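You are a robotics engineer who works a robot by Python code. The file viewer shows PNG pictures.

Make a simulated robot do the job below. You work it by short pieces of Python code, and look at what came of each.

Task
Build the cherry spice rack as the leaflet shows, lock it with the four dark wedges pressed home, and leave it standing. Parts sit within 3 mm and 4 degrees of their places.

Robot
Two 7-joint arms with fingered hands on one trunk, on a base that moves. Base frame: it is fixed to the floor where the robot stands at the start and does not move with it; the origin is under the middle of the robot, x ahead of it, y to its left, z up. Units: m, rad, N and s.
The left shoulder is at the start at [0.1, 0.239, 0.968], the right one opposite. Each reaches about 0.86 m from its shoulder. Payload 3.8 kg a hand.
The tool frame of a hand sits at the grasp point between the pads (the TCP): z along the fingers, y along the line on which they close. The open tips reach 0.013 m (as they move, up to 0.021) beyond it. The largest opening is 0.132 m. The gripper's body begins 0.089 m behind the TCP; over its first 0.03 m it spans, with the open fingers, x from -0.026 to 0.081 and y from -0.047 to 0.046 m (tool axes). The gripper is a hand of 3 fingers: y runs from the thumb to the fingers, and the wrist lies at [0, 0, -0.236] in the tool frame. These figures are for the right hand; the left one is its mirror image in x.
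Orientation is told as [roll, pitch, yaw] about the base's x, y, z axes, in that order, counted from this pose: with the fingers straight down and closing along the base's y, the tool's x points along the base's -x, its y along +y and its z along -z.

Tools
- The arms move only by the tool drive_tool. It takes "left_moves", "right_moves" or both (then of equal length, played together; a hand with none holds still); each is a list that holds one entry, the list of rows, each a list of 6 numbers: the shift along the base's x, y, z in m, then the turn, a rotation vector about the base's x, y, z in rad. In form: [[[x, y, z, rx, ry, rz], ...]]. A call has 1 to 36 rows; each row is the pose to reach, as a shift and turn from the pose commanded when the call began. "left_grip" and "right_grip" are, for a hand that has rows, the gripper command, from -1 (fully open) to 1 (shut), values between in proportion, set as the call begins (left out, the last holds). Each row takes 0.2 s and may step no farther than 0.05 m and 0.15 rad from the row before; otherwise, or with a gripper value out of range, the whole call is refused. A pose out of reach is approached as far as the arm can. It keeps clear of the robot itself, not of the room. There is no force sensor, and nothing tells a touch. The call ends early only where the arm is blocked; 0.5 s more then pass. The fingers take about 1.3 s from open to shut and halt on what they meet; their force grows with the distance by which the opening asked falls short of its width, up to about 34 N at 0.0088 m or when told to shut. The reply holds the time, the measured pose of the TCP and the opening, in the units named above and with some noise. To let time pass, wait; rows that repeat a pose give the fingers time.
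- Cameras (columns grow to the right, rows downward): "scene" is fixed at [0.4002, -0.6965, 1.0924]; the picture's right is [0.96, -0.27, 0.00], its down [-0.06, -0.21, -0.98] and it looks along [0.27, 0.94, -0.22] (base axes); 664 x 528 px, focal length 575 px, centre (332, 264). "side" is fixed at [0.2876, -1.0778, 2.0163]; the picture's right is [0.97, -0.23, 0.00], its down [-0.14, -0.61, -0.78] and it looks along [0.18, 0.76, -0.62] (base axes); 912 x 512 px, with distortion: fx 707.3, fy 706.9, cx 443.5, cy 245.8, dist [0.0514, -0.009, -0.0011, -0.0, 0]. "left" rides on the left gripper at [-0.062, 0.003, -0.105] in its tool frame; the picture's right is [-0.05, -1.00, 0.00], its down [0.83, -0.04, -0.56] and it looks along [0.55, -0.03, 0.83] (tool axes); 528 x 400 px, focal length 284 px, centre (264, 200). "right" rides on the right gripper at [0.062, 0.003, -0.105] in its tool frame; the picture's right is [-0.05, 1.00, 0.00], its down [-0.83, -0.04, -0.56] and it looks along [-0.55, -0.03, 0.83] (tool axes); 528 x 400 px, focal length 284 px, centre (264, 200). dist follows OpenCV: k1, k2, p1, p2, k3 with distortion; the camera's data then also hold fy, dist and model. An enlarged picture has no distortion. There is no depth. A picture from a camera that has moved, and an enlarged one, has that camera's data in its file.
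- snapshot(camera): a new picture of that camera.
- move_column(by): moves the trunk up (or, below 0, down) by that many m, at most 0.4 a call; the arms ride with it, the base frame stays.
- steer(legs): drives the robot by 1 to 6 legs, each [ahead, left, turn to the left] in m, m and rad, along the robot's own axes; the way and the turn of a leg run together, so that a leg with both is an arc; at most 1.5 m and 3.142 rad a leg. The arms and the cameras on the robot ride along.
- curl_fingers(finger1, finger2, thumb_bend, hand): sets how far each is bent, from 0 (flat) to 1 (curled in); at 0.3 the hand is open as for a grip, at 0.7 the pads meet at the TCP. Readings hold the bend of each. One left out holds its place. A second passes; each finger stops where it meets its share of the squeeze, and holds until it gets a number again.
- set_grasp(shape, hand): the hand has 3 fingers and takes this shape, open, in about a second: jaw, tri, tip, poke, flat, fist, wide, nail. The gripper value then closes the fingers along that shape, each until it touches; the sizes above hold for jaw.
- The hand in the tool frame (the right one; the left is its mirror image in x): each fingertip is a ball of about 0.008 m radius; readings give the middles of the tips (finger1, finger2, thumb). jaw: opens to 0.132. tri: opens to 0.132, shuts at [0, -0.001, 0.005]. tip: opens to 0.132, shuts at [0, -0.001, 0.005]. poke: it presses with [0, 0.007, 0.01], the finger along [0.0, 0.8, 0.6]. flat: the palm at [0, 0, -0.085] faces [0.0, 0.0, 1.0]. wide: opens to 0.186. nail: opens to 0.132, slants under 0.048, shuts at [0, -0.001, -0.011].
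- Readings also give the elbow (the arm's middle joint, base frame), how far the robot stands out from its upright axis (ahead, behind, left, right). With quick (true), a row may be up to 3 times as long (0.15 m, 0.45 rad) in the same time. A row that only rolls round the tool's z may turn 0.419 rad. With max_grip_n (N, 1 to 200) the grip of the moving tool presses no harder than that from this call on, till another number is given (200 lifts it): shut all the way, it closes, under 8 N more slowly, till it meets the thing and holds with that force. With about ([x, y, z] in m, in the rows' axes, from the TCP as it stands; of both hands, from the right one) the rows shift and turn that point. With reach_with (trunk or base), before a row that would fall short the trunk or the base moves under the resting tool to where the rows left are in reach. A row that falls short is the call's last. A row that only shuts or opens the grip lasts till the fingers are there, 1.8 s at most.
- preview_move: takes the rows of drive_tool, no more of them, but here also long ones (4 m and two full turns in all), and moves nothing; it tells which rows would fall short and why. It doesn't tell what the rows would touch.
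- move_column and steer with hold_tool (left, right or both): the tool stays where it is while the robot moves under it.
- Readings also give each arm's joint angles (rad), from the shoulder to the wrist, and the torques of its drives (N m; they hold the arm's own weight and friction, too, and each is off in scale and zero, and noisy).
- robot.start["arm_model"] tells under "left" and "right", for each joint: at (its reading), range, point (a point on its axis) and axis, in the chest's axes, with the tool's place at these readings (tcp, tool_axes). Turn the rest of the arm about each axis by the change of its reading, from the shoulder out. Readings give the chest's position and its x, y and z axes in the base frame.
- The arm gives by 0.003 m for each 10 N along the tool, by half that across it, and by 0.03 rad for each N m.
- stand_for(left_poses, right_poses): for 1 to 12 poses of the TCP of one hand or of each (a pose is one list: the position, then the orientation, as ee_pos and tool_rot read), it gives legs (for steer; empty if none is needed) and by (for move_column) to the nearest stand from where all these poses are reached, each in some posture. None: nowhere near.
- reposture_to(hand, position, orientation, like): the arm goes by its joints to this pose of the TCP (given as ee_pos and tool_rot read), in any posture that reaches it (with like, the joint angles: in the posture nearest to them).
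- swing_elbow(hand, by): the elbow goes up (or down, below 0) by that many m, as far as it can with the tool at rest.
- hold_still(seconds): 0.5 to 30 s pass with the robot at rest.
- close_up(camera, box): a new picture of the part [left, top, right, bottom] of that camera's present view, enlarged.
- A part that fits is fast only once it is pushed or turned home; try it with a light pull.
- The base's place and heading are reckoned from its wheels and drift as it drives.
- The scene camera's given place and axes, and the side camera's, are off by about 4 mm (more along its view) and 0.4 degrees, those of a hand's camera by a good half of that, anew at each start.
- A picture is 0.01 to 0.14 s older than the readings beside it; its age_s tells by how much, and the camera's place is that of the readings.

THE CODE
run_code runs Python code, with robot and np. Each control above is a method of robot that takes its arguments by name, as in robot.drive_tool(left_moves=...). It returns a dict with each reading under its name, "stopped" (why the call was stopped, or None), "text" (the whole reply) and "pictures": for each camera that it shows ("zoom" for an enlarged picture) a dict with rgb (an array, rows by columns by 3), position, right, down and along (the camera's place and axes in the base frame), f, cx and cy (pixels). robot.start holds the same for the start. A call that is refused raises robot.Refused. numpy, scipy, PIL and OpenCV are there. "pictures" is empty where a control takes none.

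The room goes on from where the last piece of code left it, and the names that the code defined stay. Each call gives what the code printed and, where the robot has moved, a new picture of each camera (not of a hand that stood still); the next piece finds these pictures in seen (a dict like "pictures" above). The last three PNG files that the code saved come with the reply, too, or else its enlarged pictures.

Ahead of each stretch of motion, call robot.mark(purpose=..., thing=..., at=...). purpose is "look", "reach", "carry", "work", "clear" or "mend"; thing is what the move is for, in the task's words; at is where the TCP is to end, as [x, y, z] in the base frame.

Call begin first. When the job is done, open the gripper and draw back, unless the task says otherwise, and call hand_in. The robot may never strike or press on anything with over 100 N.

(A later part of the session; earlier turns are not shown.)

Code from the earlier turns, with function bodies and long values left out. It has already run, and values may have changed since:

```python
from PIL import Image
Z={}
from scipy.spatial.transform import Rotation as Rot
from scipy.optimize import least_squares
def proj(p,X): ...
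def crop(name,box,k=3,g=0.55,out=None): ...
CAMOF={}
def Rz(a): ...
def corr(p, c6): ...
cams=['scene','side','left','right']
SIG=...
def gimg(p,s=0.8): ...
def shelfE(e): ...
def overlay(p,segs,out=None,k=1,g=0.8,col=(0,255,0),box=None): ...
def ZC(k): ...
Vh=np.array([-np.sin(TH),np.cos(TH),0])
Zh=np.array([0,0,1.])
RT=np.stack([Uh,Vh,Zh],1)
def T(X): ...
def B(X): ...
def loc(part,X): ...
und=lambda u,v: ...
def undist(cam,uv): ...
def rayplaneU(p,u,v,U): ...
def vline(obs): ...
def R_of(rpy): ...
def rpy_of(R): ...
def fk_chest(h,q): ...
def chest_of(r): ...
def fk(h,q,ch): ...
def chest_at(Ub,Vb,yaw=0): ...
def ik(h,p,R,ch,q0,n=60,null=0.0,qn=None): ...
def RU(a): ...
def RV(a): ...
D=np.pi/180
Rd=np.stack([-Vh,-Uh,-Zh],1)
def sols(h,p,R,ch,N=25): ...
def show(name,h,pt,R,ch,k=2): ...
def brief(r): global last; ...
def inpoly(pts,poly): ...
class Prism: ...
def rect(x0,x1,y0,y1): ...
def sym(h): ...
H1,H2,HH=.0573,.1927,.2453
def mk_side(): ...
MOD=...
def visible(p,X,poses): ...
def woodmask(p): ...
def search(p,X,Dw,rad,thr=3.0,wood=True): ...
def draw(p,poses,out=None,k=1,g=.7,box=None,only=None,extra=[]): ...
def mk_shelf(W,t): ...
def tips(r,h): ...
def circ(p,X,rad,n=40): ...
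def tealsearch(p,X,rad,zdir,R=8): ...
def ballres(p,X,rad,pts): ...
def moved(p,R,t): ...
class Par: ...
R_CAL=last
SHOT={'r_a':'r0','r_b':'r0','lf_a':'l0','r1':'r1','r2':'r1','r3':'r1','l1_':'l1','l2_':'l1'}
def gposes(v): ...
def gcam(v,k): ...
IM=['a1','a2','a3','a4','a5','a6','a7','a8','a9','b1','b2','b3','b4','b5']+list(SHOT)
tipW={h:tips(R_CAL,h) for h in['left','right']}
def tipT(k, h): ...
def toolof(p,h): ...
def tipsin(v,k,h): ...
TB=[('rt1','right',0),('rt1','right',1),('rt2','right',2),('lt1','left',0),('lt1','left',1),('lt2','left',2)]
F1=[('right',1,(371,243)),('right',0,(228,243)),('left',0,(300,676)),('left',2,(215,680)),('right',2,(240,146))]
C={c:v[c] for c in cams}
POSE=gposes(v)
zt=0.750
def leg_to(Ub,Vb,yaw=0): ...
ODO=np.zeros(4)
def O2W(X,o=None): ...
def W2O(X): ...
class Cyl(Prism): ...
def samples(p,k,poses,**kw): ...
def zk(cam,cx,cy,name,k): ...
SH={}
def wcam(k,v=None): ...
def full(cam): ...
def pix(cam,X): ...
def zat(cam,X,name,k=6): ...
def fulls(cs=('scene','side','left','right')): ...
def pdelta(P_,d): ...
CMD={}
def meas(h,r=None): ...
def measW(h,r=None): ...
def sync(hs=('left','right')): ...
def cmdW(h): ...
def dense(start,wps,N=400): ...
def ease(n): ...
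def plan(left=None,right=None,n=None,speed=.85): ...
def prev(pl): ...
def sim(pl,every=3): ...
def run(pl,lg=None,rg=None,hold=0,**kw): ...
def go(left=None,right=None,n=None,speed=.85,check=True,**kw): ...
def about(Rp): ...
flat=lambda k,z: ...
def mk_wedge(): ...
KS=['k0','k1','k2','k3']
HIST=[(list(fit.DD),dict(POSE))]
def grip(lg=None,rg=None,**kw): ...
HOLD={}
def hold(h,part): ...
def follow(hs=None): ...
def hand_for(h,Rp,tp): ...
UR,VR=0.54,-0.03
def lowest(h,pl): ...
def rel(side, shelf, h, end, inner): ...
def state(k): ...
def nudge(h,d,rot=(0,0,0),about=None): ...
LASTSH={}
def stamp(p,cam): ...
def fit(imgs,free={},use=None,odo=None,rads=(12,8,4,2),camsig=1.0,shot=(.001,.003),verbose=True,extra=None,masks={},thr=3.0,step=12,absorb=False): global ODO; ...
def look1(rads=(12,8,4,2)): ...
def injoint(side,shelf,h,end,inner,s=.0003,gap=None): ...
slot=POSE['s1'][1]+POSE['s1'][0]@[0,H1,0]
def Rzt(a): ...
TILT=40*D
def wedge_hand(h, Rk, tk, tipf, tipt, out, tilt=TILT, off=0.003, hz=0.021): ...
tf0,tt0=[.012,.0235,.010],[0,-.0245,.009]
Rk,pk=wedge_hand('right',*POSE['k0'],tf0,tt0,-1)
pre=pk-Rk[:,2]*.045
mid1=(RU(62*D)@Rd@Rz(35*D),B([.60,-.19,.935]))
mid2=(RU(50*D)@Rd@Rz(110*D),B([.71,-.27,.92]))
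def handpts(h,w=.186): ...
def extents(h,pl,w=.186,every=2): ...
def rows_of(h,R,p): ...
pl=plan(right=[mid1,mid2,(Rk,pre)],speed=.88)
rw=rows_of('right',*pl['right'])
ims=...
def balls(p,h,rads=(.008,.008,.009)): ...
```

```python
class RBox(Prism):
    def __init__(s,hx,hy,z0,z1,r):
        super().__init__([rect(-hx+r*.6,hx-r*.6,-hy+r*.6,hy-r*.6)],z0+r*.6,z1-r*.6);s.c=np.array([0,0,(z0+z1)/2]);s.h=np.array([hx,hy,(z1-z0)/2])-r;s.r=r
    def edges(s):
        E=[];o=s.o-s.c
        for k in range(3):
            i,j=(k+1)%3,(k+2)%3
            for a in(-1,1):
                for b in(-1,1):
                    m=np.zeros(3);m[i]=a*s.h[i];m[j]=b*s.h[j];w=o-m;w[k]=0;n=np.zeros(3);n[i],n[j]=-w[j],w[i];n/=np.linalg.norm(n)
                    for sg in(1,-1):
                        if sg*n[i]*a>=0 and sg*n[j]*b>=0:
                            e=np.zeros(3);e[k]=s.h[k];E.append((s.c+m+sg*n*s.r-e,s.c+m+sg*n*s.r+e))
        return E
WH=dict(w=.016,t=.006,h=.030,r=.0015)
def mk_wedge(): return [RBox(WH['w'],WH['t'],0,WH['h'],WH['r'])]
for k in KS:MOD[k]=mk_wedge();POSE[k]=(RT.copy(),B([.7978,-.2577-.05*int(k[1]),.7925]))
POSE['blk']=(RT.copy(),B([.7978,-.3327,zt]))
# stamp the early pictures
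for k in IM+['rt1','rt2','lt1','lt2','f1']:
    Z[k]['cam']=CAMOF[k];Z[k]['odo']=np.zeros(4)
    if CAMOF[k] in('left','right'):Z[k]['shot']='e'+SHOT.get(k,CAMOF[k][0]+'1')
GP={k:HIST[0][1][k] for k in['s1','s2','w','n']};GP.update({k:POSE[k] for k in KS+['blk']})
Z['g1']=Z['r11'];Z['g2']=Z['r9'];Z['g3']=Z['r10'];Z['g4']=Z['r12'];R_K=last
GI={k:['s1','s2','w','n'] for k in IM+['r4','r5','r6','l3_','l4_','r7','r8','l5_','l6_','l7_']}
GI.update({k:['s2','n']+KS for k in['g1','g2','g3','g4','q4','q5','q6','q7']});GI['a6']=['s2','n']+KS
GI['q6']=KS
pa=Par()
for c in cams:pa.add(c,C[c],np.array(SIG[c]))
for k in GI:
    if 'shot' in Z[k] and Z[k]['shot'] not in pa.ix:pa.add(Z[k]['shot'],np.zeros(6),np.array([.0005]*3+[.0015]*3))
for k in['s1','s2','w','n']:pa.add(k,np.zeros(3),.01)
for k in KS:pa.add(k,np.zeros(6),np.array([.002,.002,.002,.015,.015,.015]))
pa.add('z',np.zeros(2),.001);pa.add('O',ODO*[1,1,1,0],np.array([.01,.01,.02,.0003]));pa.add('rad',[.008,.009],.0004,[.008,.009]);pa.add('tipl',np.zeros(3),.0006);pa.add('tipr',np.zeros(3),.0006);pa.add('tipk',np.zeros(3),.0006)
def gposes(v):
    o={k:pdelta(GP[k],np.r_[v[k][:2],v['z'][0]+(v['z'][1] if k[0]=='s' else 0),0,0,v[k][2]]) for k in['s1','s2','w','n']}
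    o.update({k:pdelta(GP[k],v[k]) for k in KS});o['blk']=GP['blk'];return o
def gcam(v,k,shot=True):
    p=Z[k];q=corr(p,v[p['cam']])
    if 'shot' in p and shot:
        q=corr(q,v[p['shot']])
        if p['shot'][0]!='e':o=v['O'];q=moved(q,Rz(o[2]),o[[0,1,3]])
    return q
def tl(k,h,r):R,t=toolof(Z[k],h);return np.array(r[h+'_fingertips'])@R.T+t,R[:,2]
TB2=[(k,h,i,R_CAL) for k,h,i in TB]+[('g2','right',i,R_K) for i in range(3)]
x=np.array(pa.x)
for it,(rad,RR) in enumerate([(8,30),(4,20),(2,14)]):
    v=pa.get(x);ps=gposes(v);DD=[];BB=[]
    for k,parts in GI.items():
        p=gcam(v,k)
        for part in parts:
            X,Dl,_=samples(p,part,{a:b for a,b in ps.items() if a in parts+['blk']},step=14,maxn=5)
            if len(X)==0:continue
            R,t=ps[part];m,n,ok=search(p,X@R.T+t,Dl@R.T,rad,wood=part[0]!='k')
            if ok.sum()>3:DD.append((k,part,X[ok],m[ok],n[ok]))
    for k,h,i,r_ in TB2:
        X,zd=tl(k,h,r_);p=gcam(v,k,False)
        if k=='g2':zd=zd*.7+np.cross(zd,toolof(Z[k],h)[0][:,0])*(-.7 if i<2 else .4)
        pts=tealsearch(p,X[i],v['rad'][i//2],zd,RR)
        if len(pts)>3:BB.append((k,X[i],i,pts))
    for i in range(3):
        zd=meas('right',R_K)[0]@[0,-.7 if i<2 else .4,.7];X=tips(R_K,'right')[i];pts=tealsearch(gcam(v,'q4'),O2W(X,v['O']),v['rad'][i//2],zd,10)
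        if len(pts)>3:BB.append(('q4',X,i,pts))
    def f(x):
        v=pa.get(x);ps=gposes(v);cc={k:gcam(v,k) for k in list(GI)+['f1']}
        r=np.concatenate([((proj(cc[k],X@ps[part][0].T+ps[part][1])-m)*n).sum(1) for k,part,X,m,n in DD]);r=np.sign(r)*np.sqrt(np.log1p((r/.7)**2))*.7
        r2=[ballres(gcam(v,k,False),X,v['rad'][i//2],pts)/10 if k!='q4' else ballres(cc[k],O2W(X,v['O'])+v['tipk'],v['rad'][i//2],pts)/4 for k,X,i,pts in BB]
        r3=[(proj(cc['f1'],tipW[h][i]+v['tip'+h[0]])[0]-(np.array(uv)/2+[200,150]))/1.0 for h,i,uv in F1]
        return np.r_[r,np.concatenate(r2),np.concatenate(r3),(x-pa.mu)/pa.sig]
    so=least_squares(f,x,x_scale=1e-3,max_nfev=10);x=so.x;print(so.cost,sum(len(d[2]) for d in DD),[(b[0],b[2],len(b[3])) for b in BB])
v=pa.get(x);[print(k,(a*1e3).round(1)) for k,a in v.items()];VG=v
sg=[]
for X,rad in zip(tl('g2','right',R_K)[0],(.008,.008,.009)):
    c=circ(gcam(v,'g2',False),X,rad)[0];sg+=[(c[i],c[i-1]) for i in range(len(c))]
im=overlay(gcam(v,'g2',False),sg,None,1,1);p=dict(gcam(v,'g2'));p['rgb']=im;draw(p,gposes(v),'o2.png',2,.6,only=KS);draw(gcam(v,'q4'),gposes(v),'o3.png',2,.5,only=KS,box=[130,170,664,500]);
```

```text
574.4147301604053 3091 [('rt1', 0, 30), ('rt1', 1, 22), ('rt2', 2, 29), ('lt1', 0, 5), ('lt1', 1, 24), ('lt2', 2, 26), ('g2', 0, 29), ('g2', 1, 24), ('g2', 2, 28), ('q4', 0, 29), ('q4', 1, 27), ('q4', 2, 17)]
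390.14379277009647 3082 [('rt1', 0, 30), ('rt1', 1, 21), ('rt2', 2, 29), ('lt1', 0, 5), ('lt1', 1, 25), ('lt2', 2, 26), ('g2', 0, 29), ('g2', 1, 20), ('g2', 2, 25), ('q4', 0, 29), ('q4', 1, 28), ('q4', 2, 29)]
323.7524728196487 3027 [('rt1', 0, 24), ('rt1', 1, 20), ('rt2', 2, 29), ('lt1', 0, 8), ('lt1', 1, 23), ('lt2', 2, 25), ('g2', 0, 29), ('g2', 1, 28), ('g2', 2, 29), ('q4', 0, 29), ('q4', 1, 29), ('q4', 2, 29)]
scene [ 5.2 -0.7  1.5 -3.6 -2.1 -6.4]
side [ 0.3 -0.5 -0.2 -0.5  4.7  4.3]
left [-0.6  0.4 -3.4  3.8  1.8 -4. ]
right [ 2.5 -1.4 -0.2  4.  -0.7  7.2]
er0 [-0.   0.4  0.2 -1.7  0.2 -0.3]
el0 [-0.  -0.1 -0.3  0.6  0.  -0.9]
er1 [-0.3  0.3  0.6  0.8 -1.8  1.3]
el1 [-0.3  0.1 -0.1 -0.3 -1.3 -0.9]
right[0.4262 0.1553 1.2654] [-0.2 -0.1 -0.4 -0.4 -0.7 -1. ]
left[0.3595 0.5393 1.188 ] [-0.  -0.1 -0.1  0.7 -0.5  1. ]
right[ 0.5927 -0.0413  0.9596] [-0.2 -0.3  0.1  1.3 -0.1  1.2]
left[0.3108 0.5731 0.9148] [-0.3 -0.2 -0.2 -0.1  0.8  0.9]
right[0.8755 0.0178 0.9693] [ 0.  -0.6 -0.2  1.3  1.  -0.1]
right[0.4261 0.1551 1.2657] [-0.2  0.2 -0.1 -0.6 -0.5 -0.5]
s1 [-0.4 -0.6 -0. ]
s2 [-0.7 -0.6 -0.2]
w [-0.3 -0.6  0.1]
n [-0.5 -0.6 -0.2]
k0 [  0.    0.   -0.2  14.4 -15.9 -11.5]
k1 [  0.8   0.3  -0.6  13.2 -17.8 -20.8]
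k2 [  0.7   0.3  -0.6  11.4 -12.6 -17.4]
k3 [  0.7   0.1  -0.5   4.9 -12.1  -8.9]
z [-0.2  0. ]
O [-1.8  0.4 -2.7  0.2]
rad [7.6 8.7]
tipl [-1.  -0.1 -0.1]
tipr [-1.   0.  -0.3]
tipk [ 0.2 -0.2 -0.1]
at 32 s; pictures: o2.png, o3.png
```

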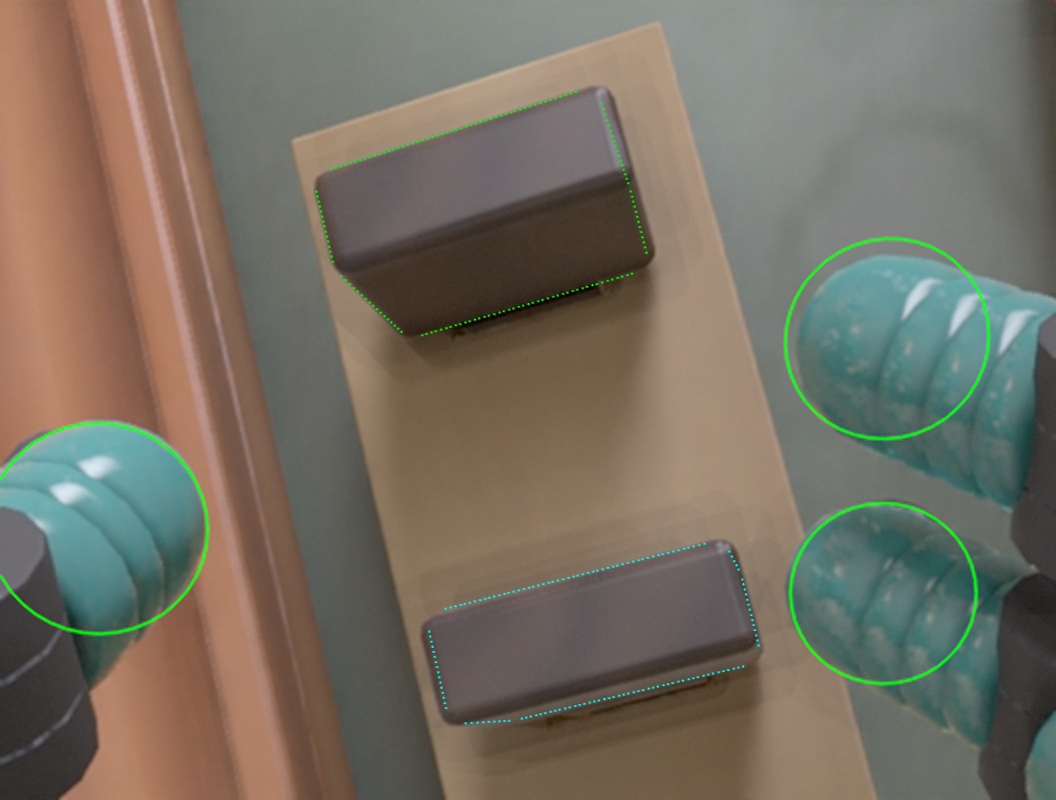

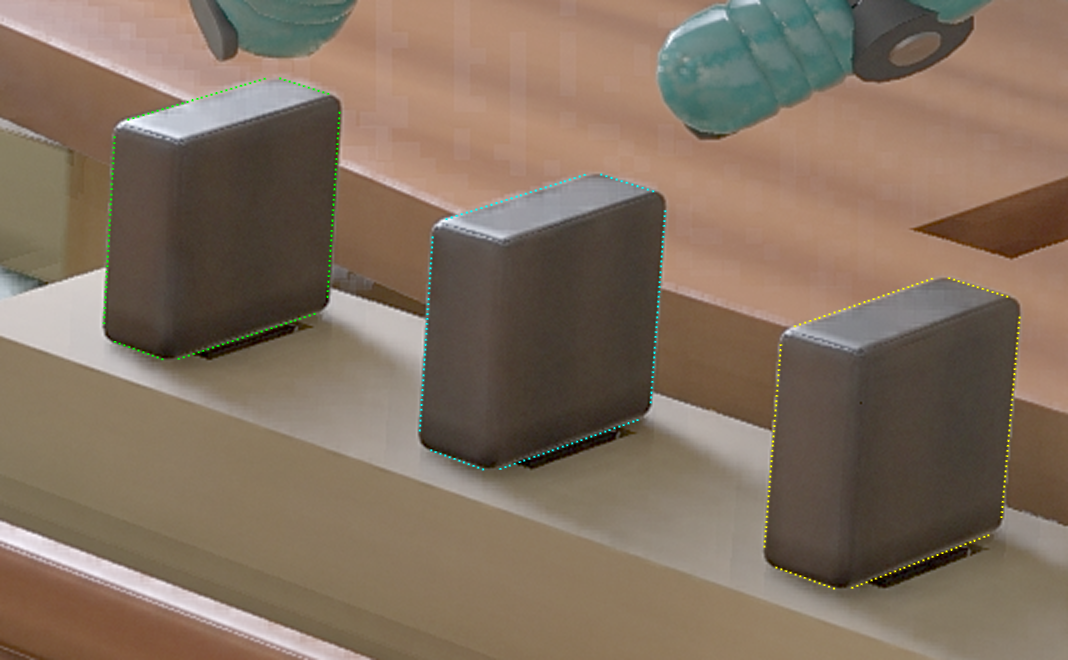

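```python
C={c:VG[c].copy() for c in cams};ODO=VG['O'].copy();g=gposes(VG)
for k in['s2','n']+KS:POSE[k]=g[k]
WH['w']=.0165
for k in KS:MOD[k]=mk_wedge()
LASTSH.clear();SH.clear()
for k in['g1','g2','g3','g4']:Z[k]['odo']=ODO.copy()
for k in KS:POSE[k]=(RT.copy(),POSE[k][1])
fit(['g1','g2','g3','g4','q4','q5','q6'],{k:[.001,.001,.0005,.015,.015,.015] for k in KS},use=KS+['n','s2'],rads=(6,3,2),shot=(.0005,.0015),camsig=.3)
for k in KS:state(k)
tf0,tt0=[.012,.023,.005],[0,-.024,.004]
def pinch_now(h,k,shot=None,tf=tf0,tt=tt0):
    # pinch points in the wedge's frame, from the hand pose that the camera fit implies
    p=wcam(shot);q=corr(Z[shot],C[h]);B0=np.stack([q['right'],q['down'],q['along']],1);B1=np.stack([p['right'],p['down'],p['along']],1)
    R,t=toolof(Z[shot],h);Q=B1@B0.T;R=Q@R;t=p['position']+Q@(t-q['position'])
    Rk,tk=POSE[k];print('  pinch in wedge frame mm',[(Rk.T@(R@np.array(a)+t-tk)*1e3).round(1) for a in(tf,tt)],' hand vs cmd',(T(t-cmdW(h)[1])*1e3).round(1));return R,t
Ra,ta=pinch_now('right','k0','g2')
Rk,pk=wedge_hand('right',*POSE['k0'],tf0,tt0,-1,off=.003,hz=.022)
err=ta-cmdW('right')[1]
r=go(right=[(Rk,pk-err)],n=4,rg=-0.12);fulls()
ims=[zk('right',264,200,'r11',1),zat('right',POSE['k0'][1]+Zh*.02,'r9',3),zk('right',190,330,'r10',2.6),zk('scene',478,318,'q4',6)]
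fit(ims,{'k0':[.0005,.0005,.0003,.01,.01,.01]},use=KS+['n','s2'],rads=(8,4,2),shot=(.001,.002),camsig=.3)
pinch_now('right','k0','r9');print(r['right_fingertips'],r['right_bend'])
draw(wcam('r9',fit.v),POSE,'o2.png',1.5,.6,only=KS);
```

```text
k0 moved [ 0.13  0.16 -0.1 ] [ 1.01 -0.5   0.19] sd [0.2 0.1 0.1] [0.29 0.41 0.32]
  k1 moved [-0.39 -0.14  0.11] [ 0.83 -0.59  0.22] sd [0.2 0.1 0.1] [0.22 0.37 0.24]
  k2 moved [-0.12  0.   -0.04] [0.39 0.05 0.3 ] sd [0.2 0.2 0.1] [0.36 0.39 0.24]
  k3 moved [-0.4  -0.15  0.13] [0.45 0.02 0.35] sd [0.3 0.2 0.1] [0.41 0.42 0.31]
  in/found/all g1:k0 7/8/11 g1:k1 9/10/10 g1:k2 7/10/11 g1:k3 5/5/7 g1:n 41/45/50 g1:s2 35/36/60 g2:k0 26/29/31 g2:k1 24/28/29 g2:n 22/24/24 g3:k2 3/6/9 g3:n 55/82/92 g4:s2 62/62/85 q4:k0 26/30/30 q4:k1 28/31/32 q4:k2 27/31/32 q4:s2 68/73/100 q5:k1 18/22/23 q5:k2 30/32/32 q5:k3 32/34/35 q5:n 11/13/15 q5:s2 104/108/125 q6:k0 10/12/17 q6:k1 15/15/18 q6:k2 15/15/18 q6:k3 15/15/18 q6:n 20/21/36 q6:s2 128/128/152
  cam {'right': [-0.0, -0.6, -0.3, 1.4, 1.1, -0.3], 'scene': [-0.0, -0.0, -0.0, -0.0, 0.0, 0.0], 'side': [-0.0, 0.0, -0.0, -0.0, -0.0, -0.0]}
   k0 [ 0.798  -0.2575  0.7922] [ 1.01 -0.5   0.19]
   k1 [ 0.7982 -0.3075  0.7921] [ 0.83 -0.59  0.22]
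   k2 [ 0.7984 -0.3574  0.7919] [0.39 0.05 0.3 ]
   k3 [ 0.7981 -0.4078  0.7922] [0.45 0.02 0.35]
  pinch in wedge frame mm [array([ 24.1, -34.1,  59.7]), array([-24.4, -34.3,  59.9])]  hand vs cmd [ 0.7 -0.4 -0.3]
4 rows: every row is in reach
t 33.4 stopped None
  l T [0.5417 0.1183 0.8189] w 0.1357 q [ 1.24  1.21 -0.7   2.26 -1.61  1.41  1.24] elb [0.421 0.469 0.996]
  r T [ 0.7992 -0.2684  0.8123] w 0.1023 q [ 1.64  1.06 -1.18  0.84  2.28 -1.34  0.26] elb [ 0.497 -0.439  1.033]
   right lag mm [ 0.9 -1.5 -1.5] deg [-0.15  0.24 -0.11]
  k0 moved [ 0.03 -0.23  0.06] [-0.05 -0.37 -0.1 ] sd [0.2 0.1 0.1] [0.21 0.35 0.24]
  in/found/all r11:k0 8/9/13 r11:k1 2/6/14 r11:k2 3/4/8 r11:n 11/21/24 r11:s2 19/20/47 r9:k0 29/36/41 r9:n 12/24/24 r10:k1 14/16/21 r10:k2 4/4/5 r10:n 12/18/26 q4:k0 25/30/30 q4:k1 30/32/32 q4:k2 27/32/32 q4:s2 49/51/100
  cam {'right': [1.5, -0.9, -1.3, 0.2, -1.4, -2.2], 'scene': [-0.0, 0.0, -0.0, 0.0, 0.0, 0.0]}
  pinch in wedge frame mm [array([24.4, -3.5, 21.5]), array([-24.1,  -3.6,  22.1])]  hand vs cmd [ 0.8 -1.1 -0.4]
[[0.0122, 0.0598, 0.0056], [-0.0123, 0.0596, 0.0051], [-0.0002, -0.061, 0.005]] [0.38, 0.39, 0.39]
at 33 s; pictures: scene, right, side, o2.png
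```

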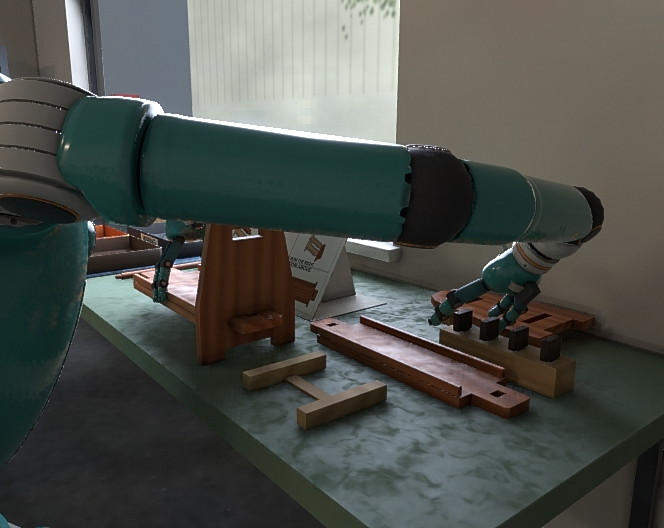

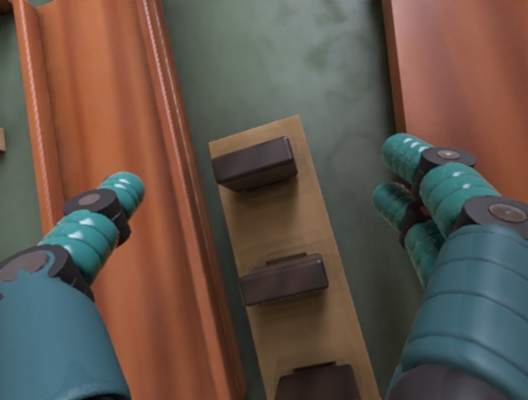

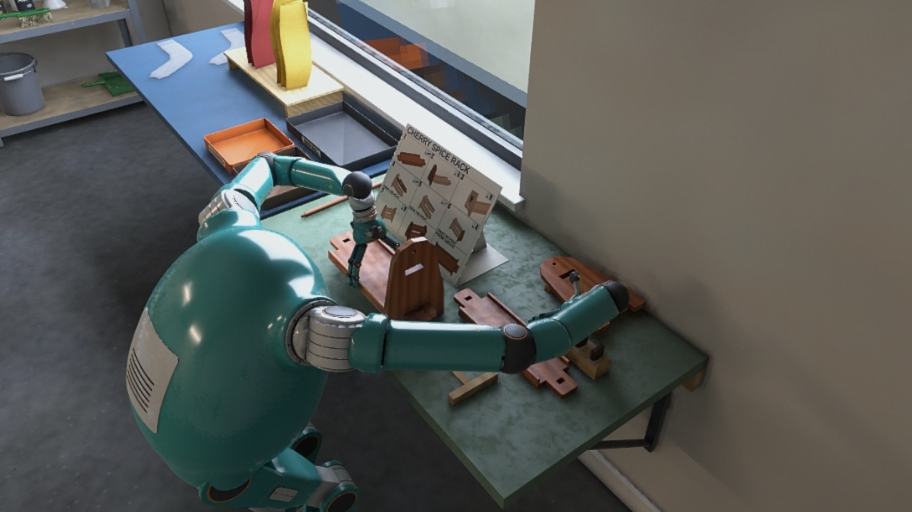

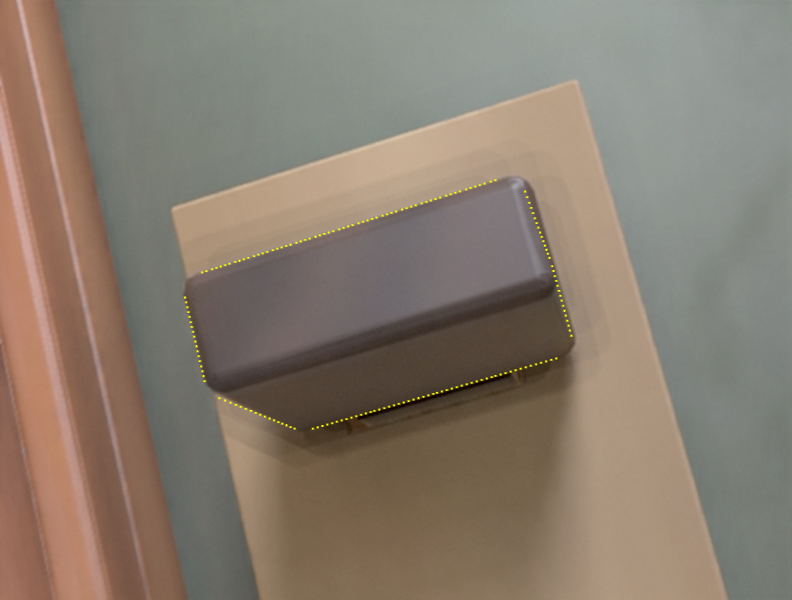

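```python
r=go(right=[nudge('right',[0,.7,.3])],n=1,check=False)
r=robot.curl_fingers(finger1=0.57,thumb_bend=0.57,hand='right');brief(r);print(r['right_fingertips'],r['right_bend'],r['right_shape']);fulls()
ims=[zk('right',264,200,'r11',1),zat('right',POSE['k0'][1]+Zh*.02,'r9',2.2),zk('right',190,330,'r10',2.6),zk('scene',470,318,'q4',6)]
fit(ims,{'k0':[.0005,.0005,.0003,.01,.01,.01]},use=KS+['n','s2'],rads=(8,4,2),shot=(.001,.002),camsig=.3,verbose=False)
pinch_now('right','k0','r9');pinch_now('right','k0','r9',r['right_fingertips'][0],r['right_fingertips'][2])
crop('r9',[0,0,528,400],2,.7,'o1.png');crop('q4',[100,100,564,450],2,.55,'o2.png');
```

```text
t 33.9 stopped None
  l T [0.5417 0.1183 0.819 ] w 0.1357 q [ 1.24  1.21 -0.7   2.26 -1.61  1.41  1.24] elb [0.421 0.469 0.996]
  r T [ 0.7982 -0.2678  0.8144] w 0.1023 q [ 1.64  1.06 -1.18  0.85  2.28 -1.34  0.27] elb [ 0.495 -0.438  1.035]
   right lag mm [-0.  -1.6  0.3] deg [-0.15  0.24 -0.11]
t 34.8 stopped None
  l T [0.5417 0.1183 0.8189] w 0.1357 q [ 1.24  1.21 -0.7   2.26 -1.61  1.41  1.24] elb [0.421 0.469 0.996]
  r T [ 0.7982 -0.2676  0.8144] w 0.0503 q [ 1.64  1.06 -1.18  0.85  2.28 -1.34  0.27] elb [ 0.495 -0.438  1.035]
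[[0.0122, 0.0313, 0.0046], [-0.0123, 0.0596, 0.0051], [-0.0001, -0.0332, 0.0036]] [0.56, 0.39, 0.55] fingers
  pinch in wedge frame mm [array([23.8, -3.1, 22.3]), array([-24.7,  -3. ,  22.8])]  hand vs cmd [ 0.2 -1.3 -0. ]
  pinch in wedge frame mm [array([31.9, -4.9, 21.5]), array([-33.6,  -1.5,  24.4])]  hand vs cmd [ 0.2 -1.3 -0. ]
at 35 s; pictures: scene, right, side, o1.png, o2.png
```

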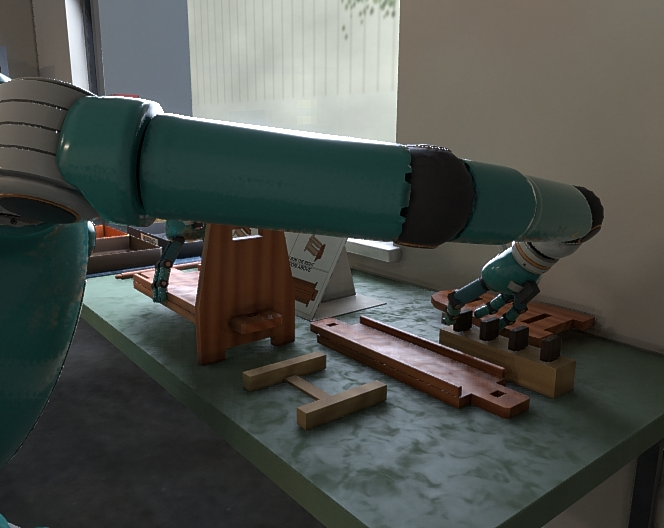

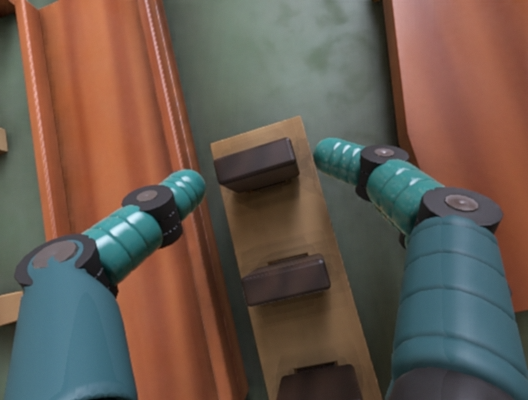

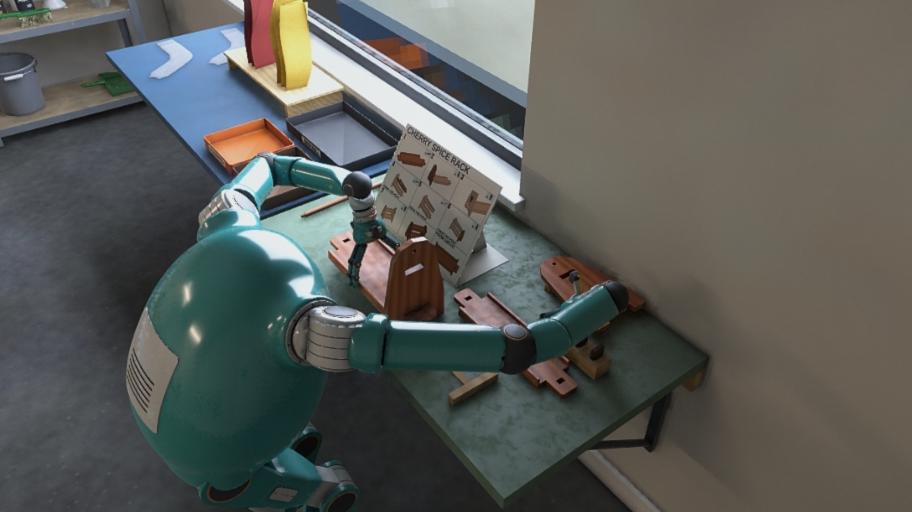

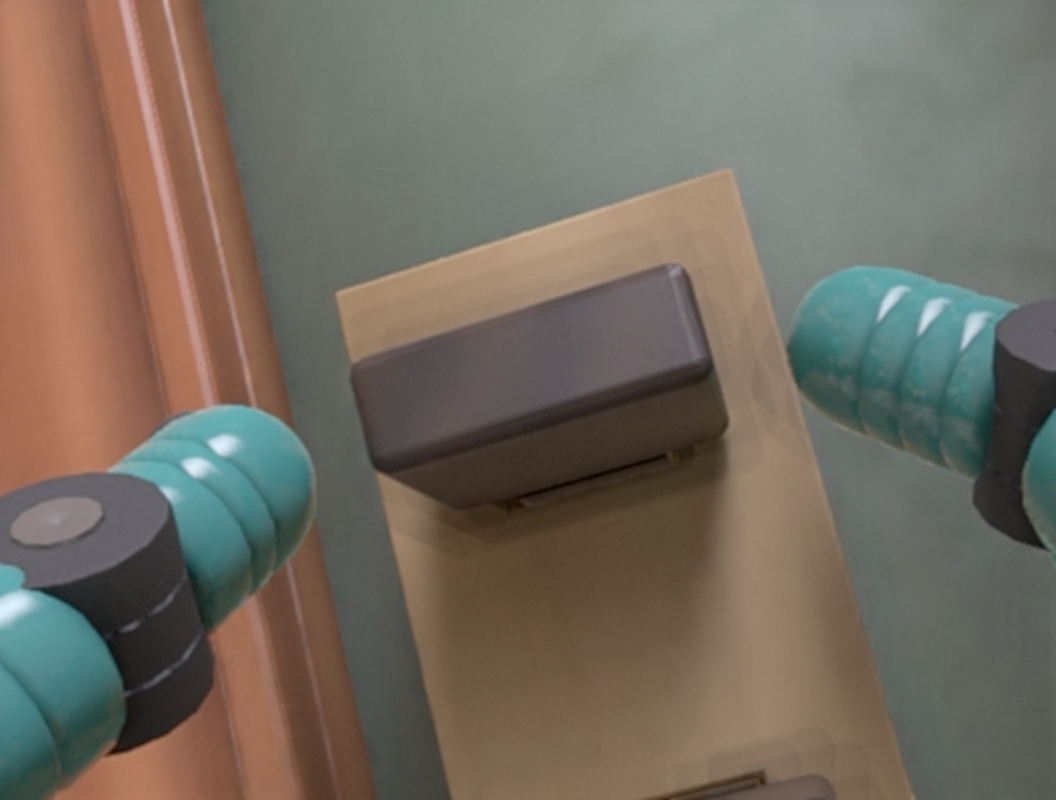

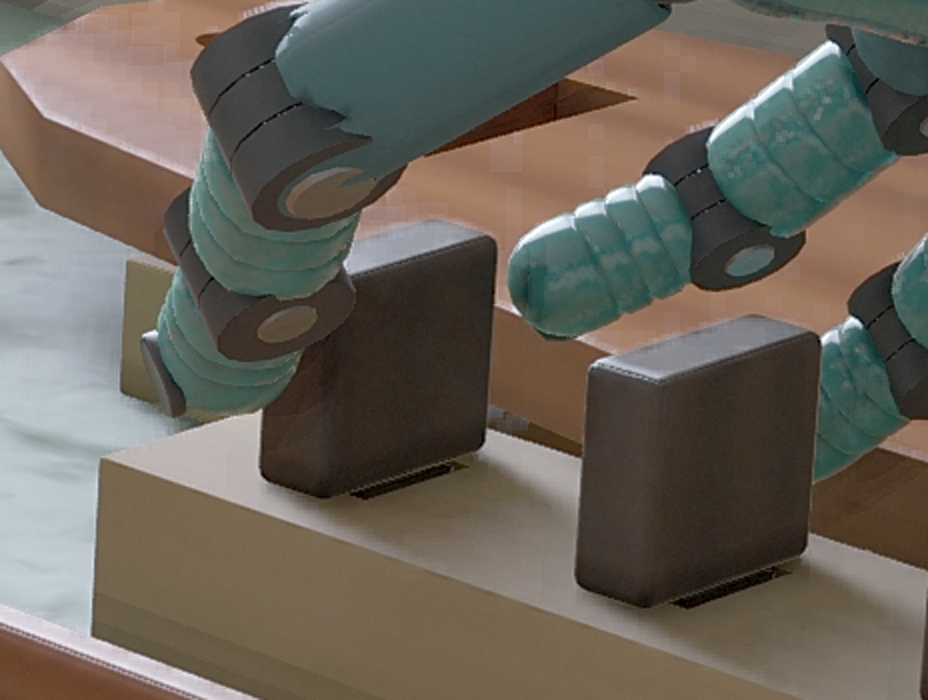

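```python
r=robot.curl_fingers(finger1=0.66,thumb_bend=0.66,hand='right');brief(r);print(r['right_fingertips'],r['right_bend'],r['right_shape']);fulls()
ims=[zk('right',264,200,'r11',1),zat('right',POSE['k0'][1]+Zh*.02,'r9',2.2),zk('right',190,330,'r10',2.6),zk('scene',470,318,'q4',6)]
fit(ims,{'k0':[.001,.001,.0005,.03,.03,.03]},use=KS+['n','s2'],rads=(8,4,2),shot=(.001,.002),camsig=.3)
pinch_now('right','k0','r9',r['right_fingertips'][0],r['right_fingertips'][2])
draw(wcam('r9',fit.v),POSE,'o1.png',2,.7,only=KS);crop('q4',[100,100,564,450],2,.55,'o2.png');
```

```text
t 36.1 stopped None
  l T [0.5412 0.1182 0.8193] w 0.1357 q [ 1.24  1.21 -0.7   2.26 -1.61  1.41  1.24] elb [0.421 0.469 0.996]
  r T [ 0.7955 -0.268   0.8167] w 0.0301 q [ 1.64  1.07 -1.18  0.86  2.28 -1.35  0.27] elb [ 0.497 -0.44   1.037]
[[0.0123, 0.0274, 0.009], [-0.0123, 0.0596, 0.0051], [-0.0002, -0.0149, 0.0054]] [0.57, 0.39, 0.67] fingers
  k0 moved [ 1.15 -0.03  0.52] [-0.24  1.86  2.85] sd [0.2 0.1 0.2] [0.31 0.58 0.38]
  in/found/all r11:k0 9/10/13 r11:k1 2/6/14 r11:k2 3/6/8 r11:n 10/19/26 r11:s2 26/26/47 r9:k0 26/26/32 r9:n 9/16/24 r10:k1 11/13/18 r10:k2 5/5/5 r10:n 10/12/26 q4:k0 12/20/28 q4:k1 28/30/32 q4:k2 14/20/20 q4:s2 51/58/91
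  cam {'right': [0.7, 0.9, -0.7, -1.6, -1.6, -1.4], 'scene': [-0.0, 0.0, -0.0, 0.0, -0.0, -0.0]}
  pinch in wedge frame mm [array([23.2, -2.6, 22.1]), array([-21. ,  -3.6,  22.2])]  hand vs cmd [-2.7 -1.7  3.1]
at 36 s; pictures: scene, right, side, o1.png, o2.png
```

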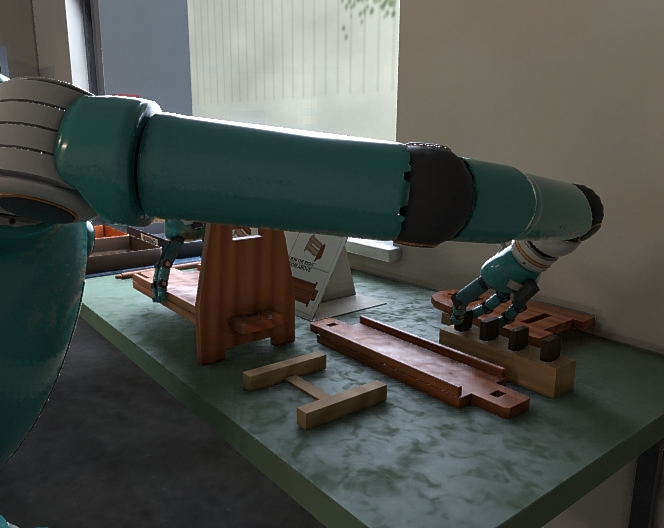

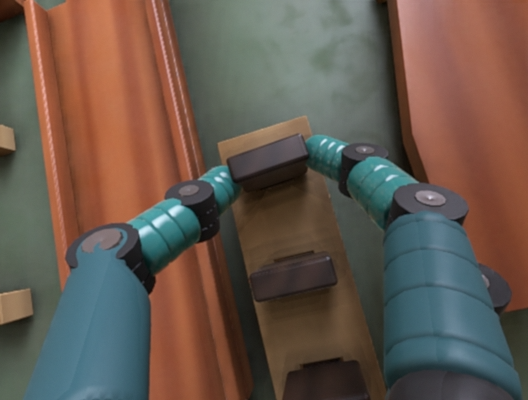

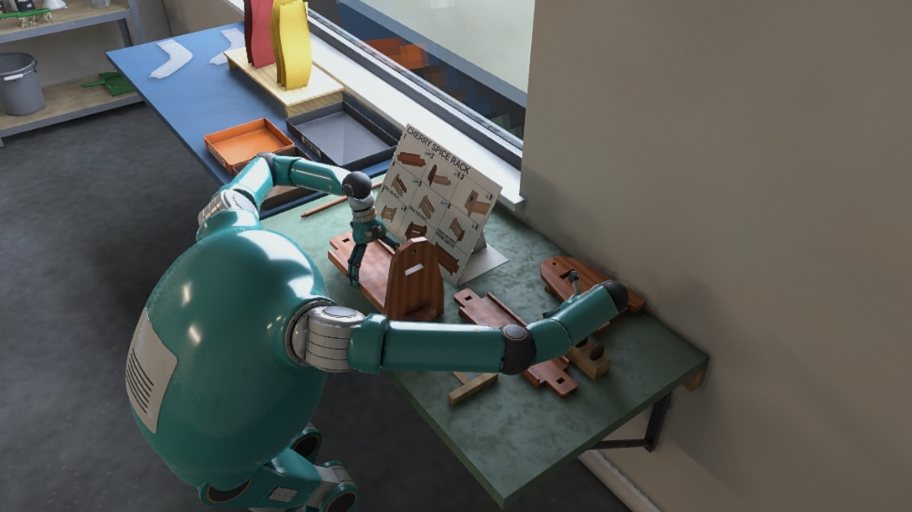

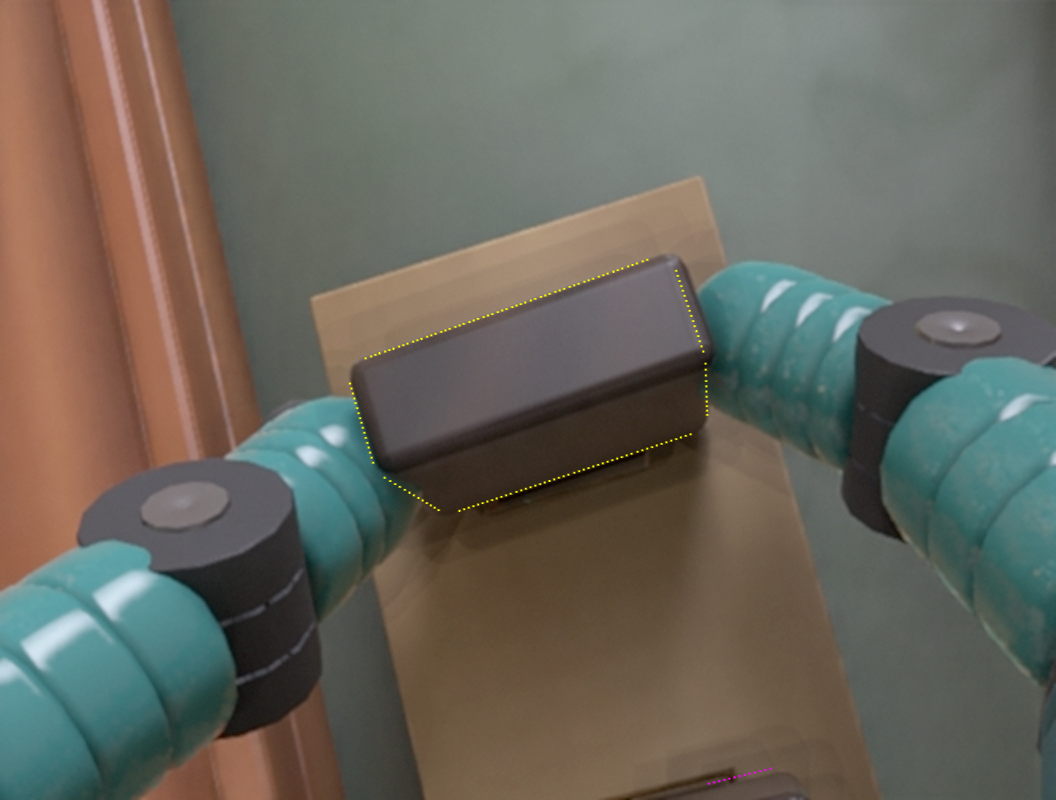

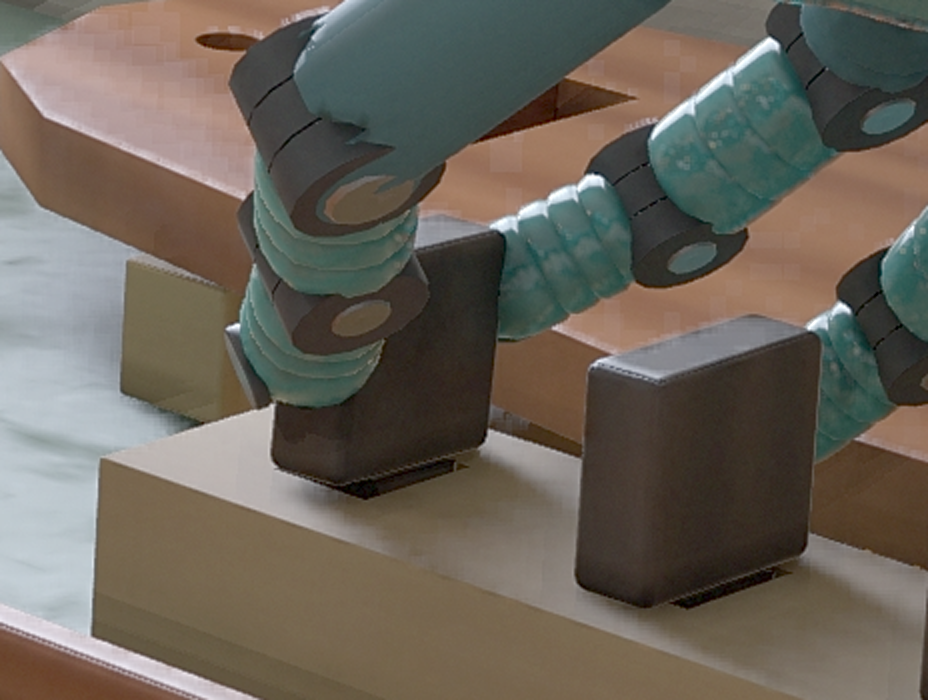

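```python
Ra,ta=pinch_now('right','k0','r9',r['right_fingertips'][0],r['right_fingertips'][2])
HOLD['right']=('k0',Ra.T@POSE['k0'][0],Ra.T@(POSE['k0'][1]-ta))
robot.mark(purpose='carry',thing='first wedge',at=list(W2O(B([UR,-.066,.88]))))
r=go(right=[nudge('right',[-3.6,0,3.5]),nudge('right',[-3.8,0,12]),nudge('right',[-3.8,0,58])],n=8);follow(['right']);fulls();print(r['right_fingertips'],r['right_bend'])
zat('scene',POSE['k0'][1],'q4',6);crop('q4',[130,100,534,450],2.5,.5,'o2.png')
zat('right',POSE['k0'][1]+Zh*.01,'r9',3);crop('r9',[0,0,528,400],1.6,.6,'o1.png')
zat('side',POSE['k0'][1],'q6',6);crop('q6',[300,140,620,380],3,.5,'o3.png');
```

```text
pinch in wedge frame mm [array([23.2, -2.6, 22.1]), array([-21. ,  -3.6,  22.2])]  hand vs cmd [-2.7 -1.7  3.1]
8 rows: every row is in reach
t 38.0 stopped None
  l T [0.5422 0.1182 0.8193] w 0.1357 q [ 1.24  1.21 -0.7   2.26 -1.61  1.41  1.24] elb [0.421 0.469 0.996]
  r T [ 0.7941 -0.2673  0.8719] w 0.0302 q [ 1.7   1.13 -1.14  0.94  2.26 -1.39  0.37] elb [ 0.492 -0.454  1.062]
   right lag mm [-0.4 -1.2 -0.2] deg [ 0.06 -0.25 -0.16]
[[0.0116, 0.0341, 0.0102], [-0.0123, 0.0596, 0.0051], [-0.0002, -0.0083, 0.002]] [0.53, 0.39, 0.69]
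at 38 s; pictures: scene, right, side, o2.png, o1.png, o3.png
```

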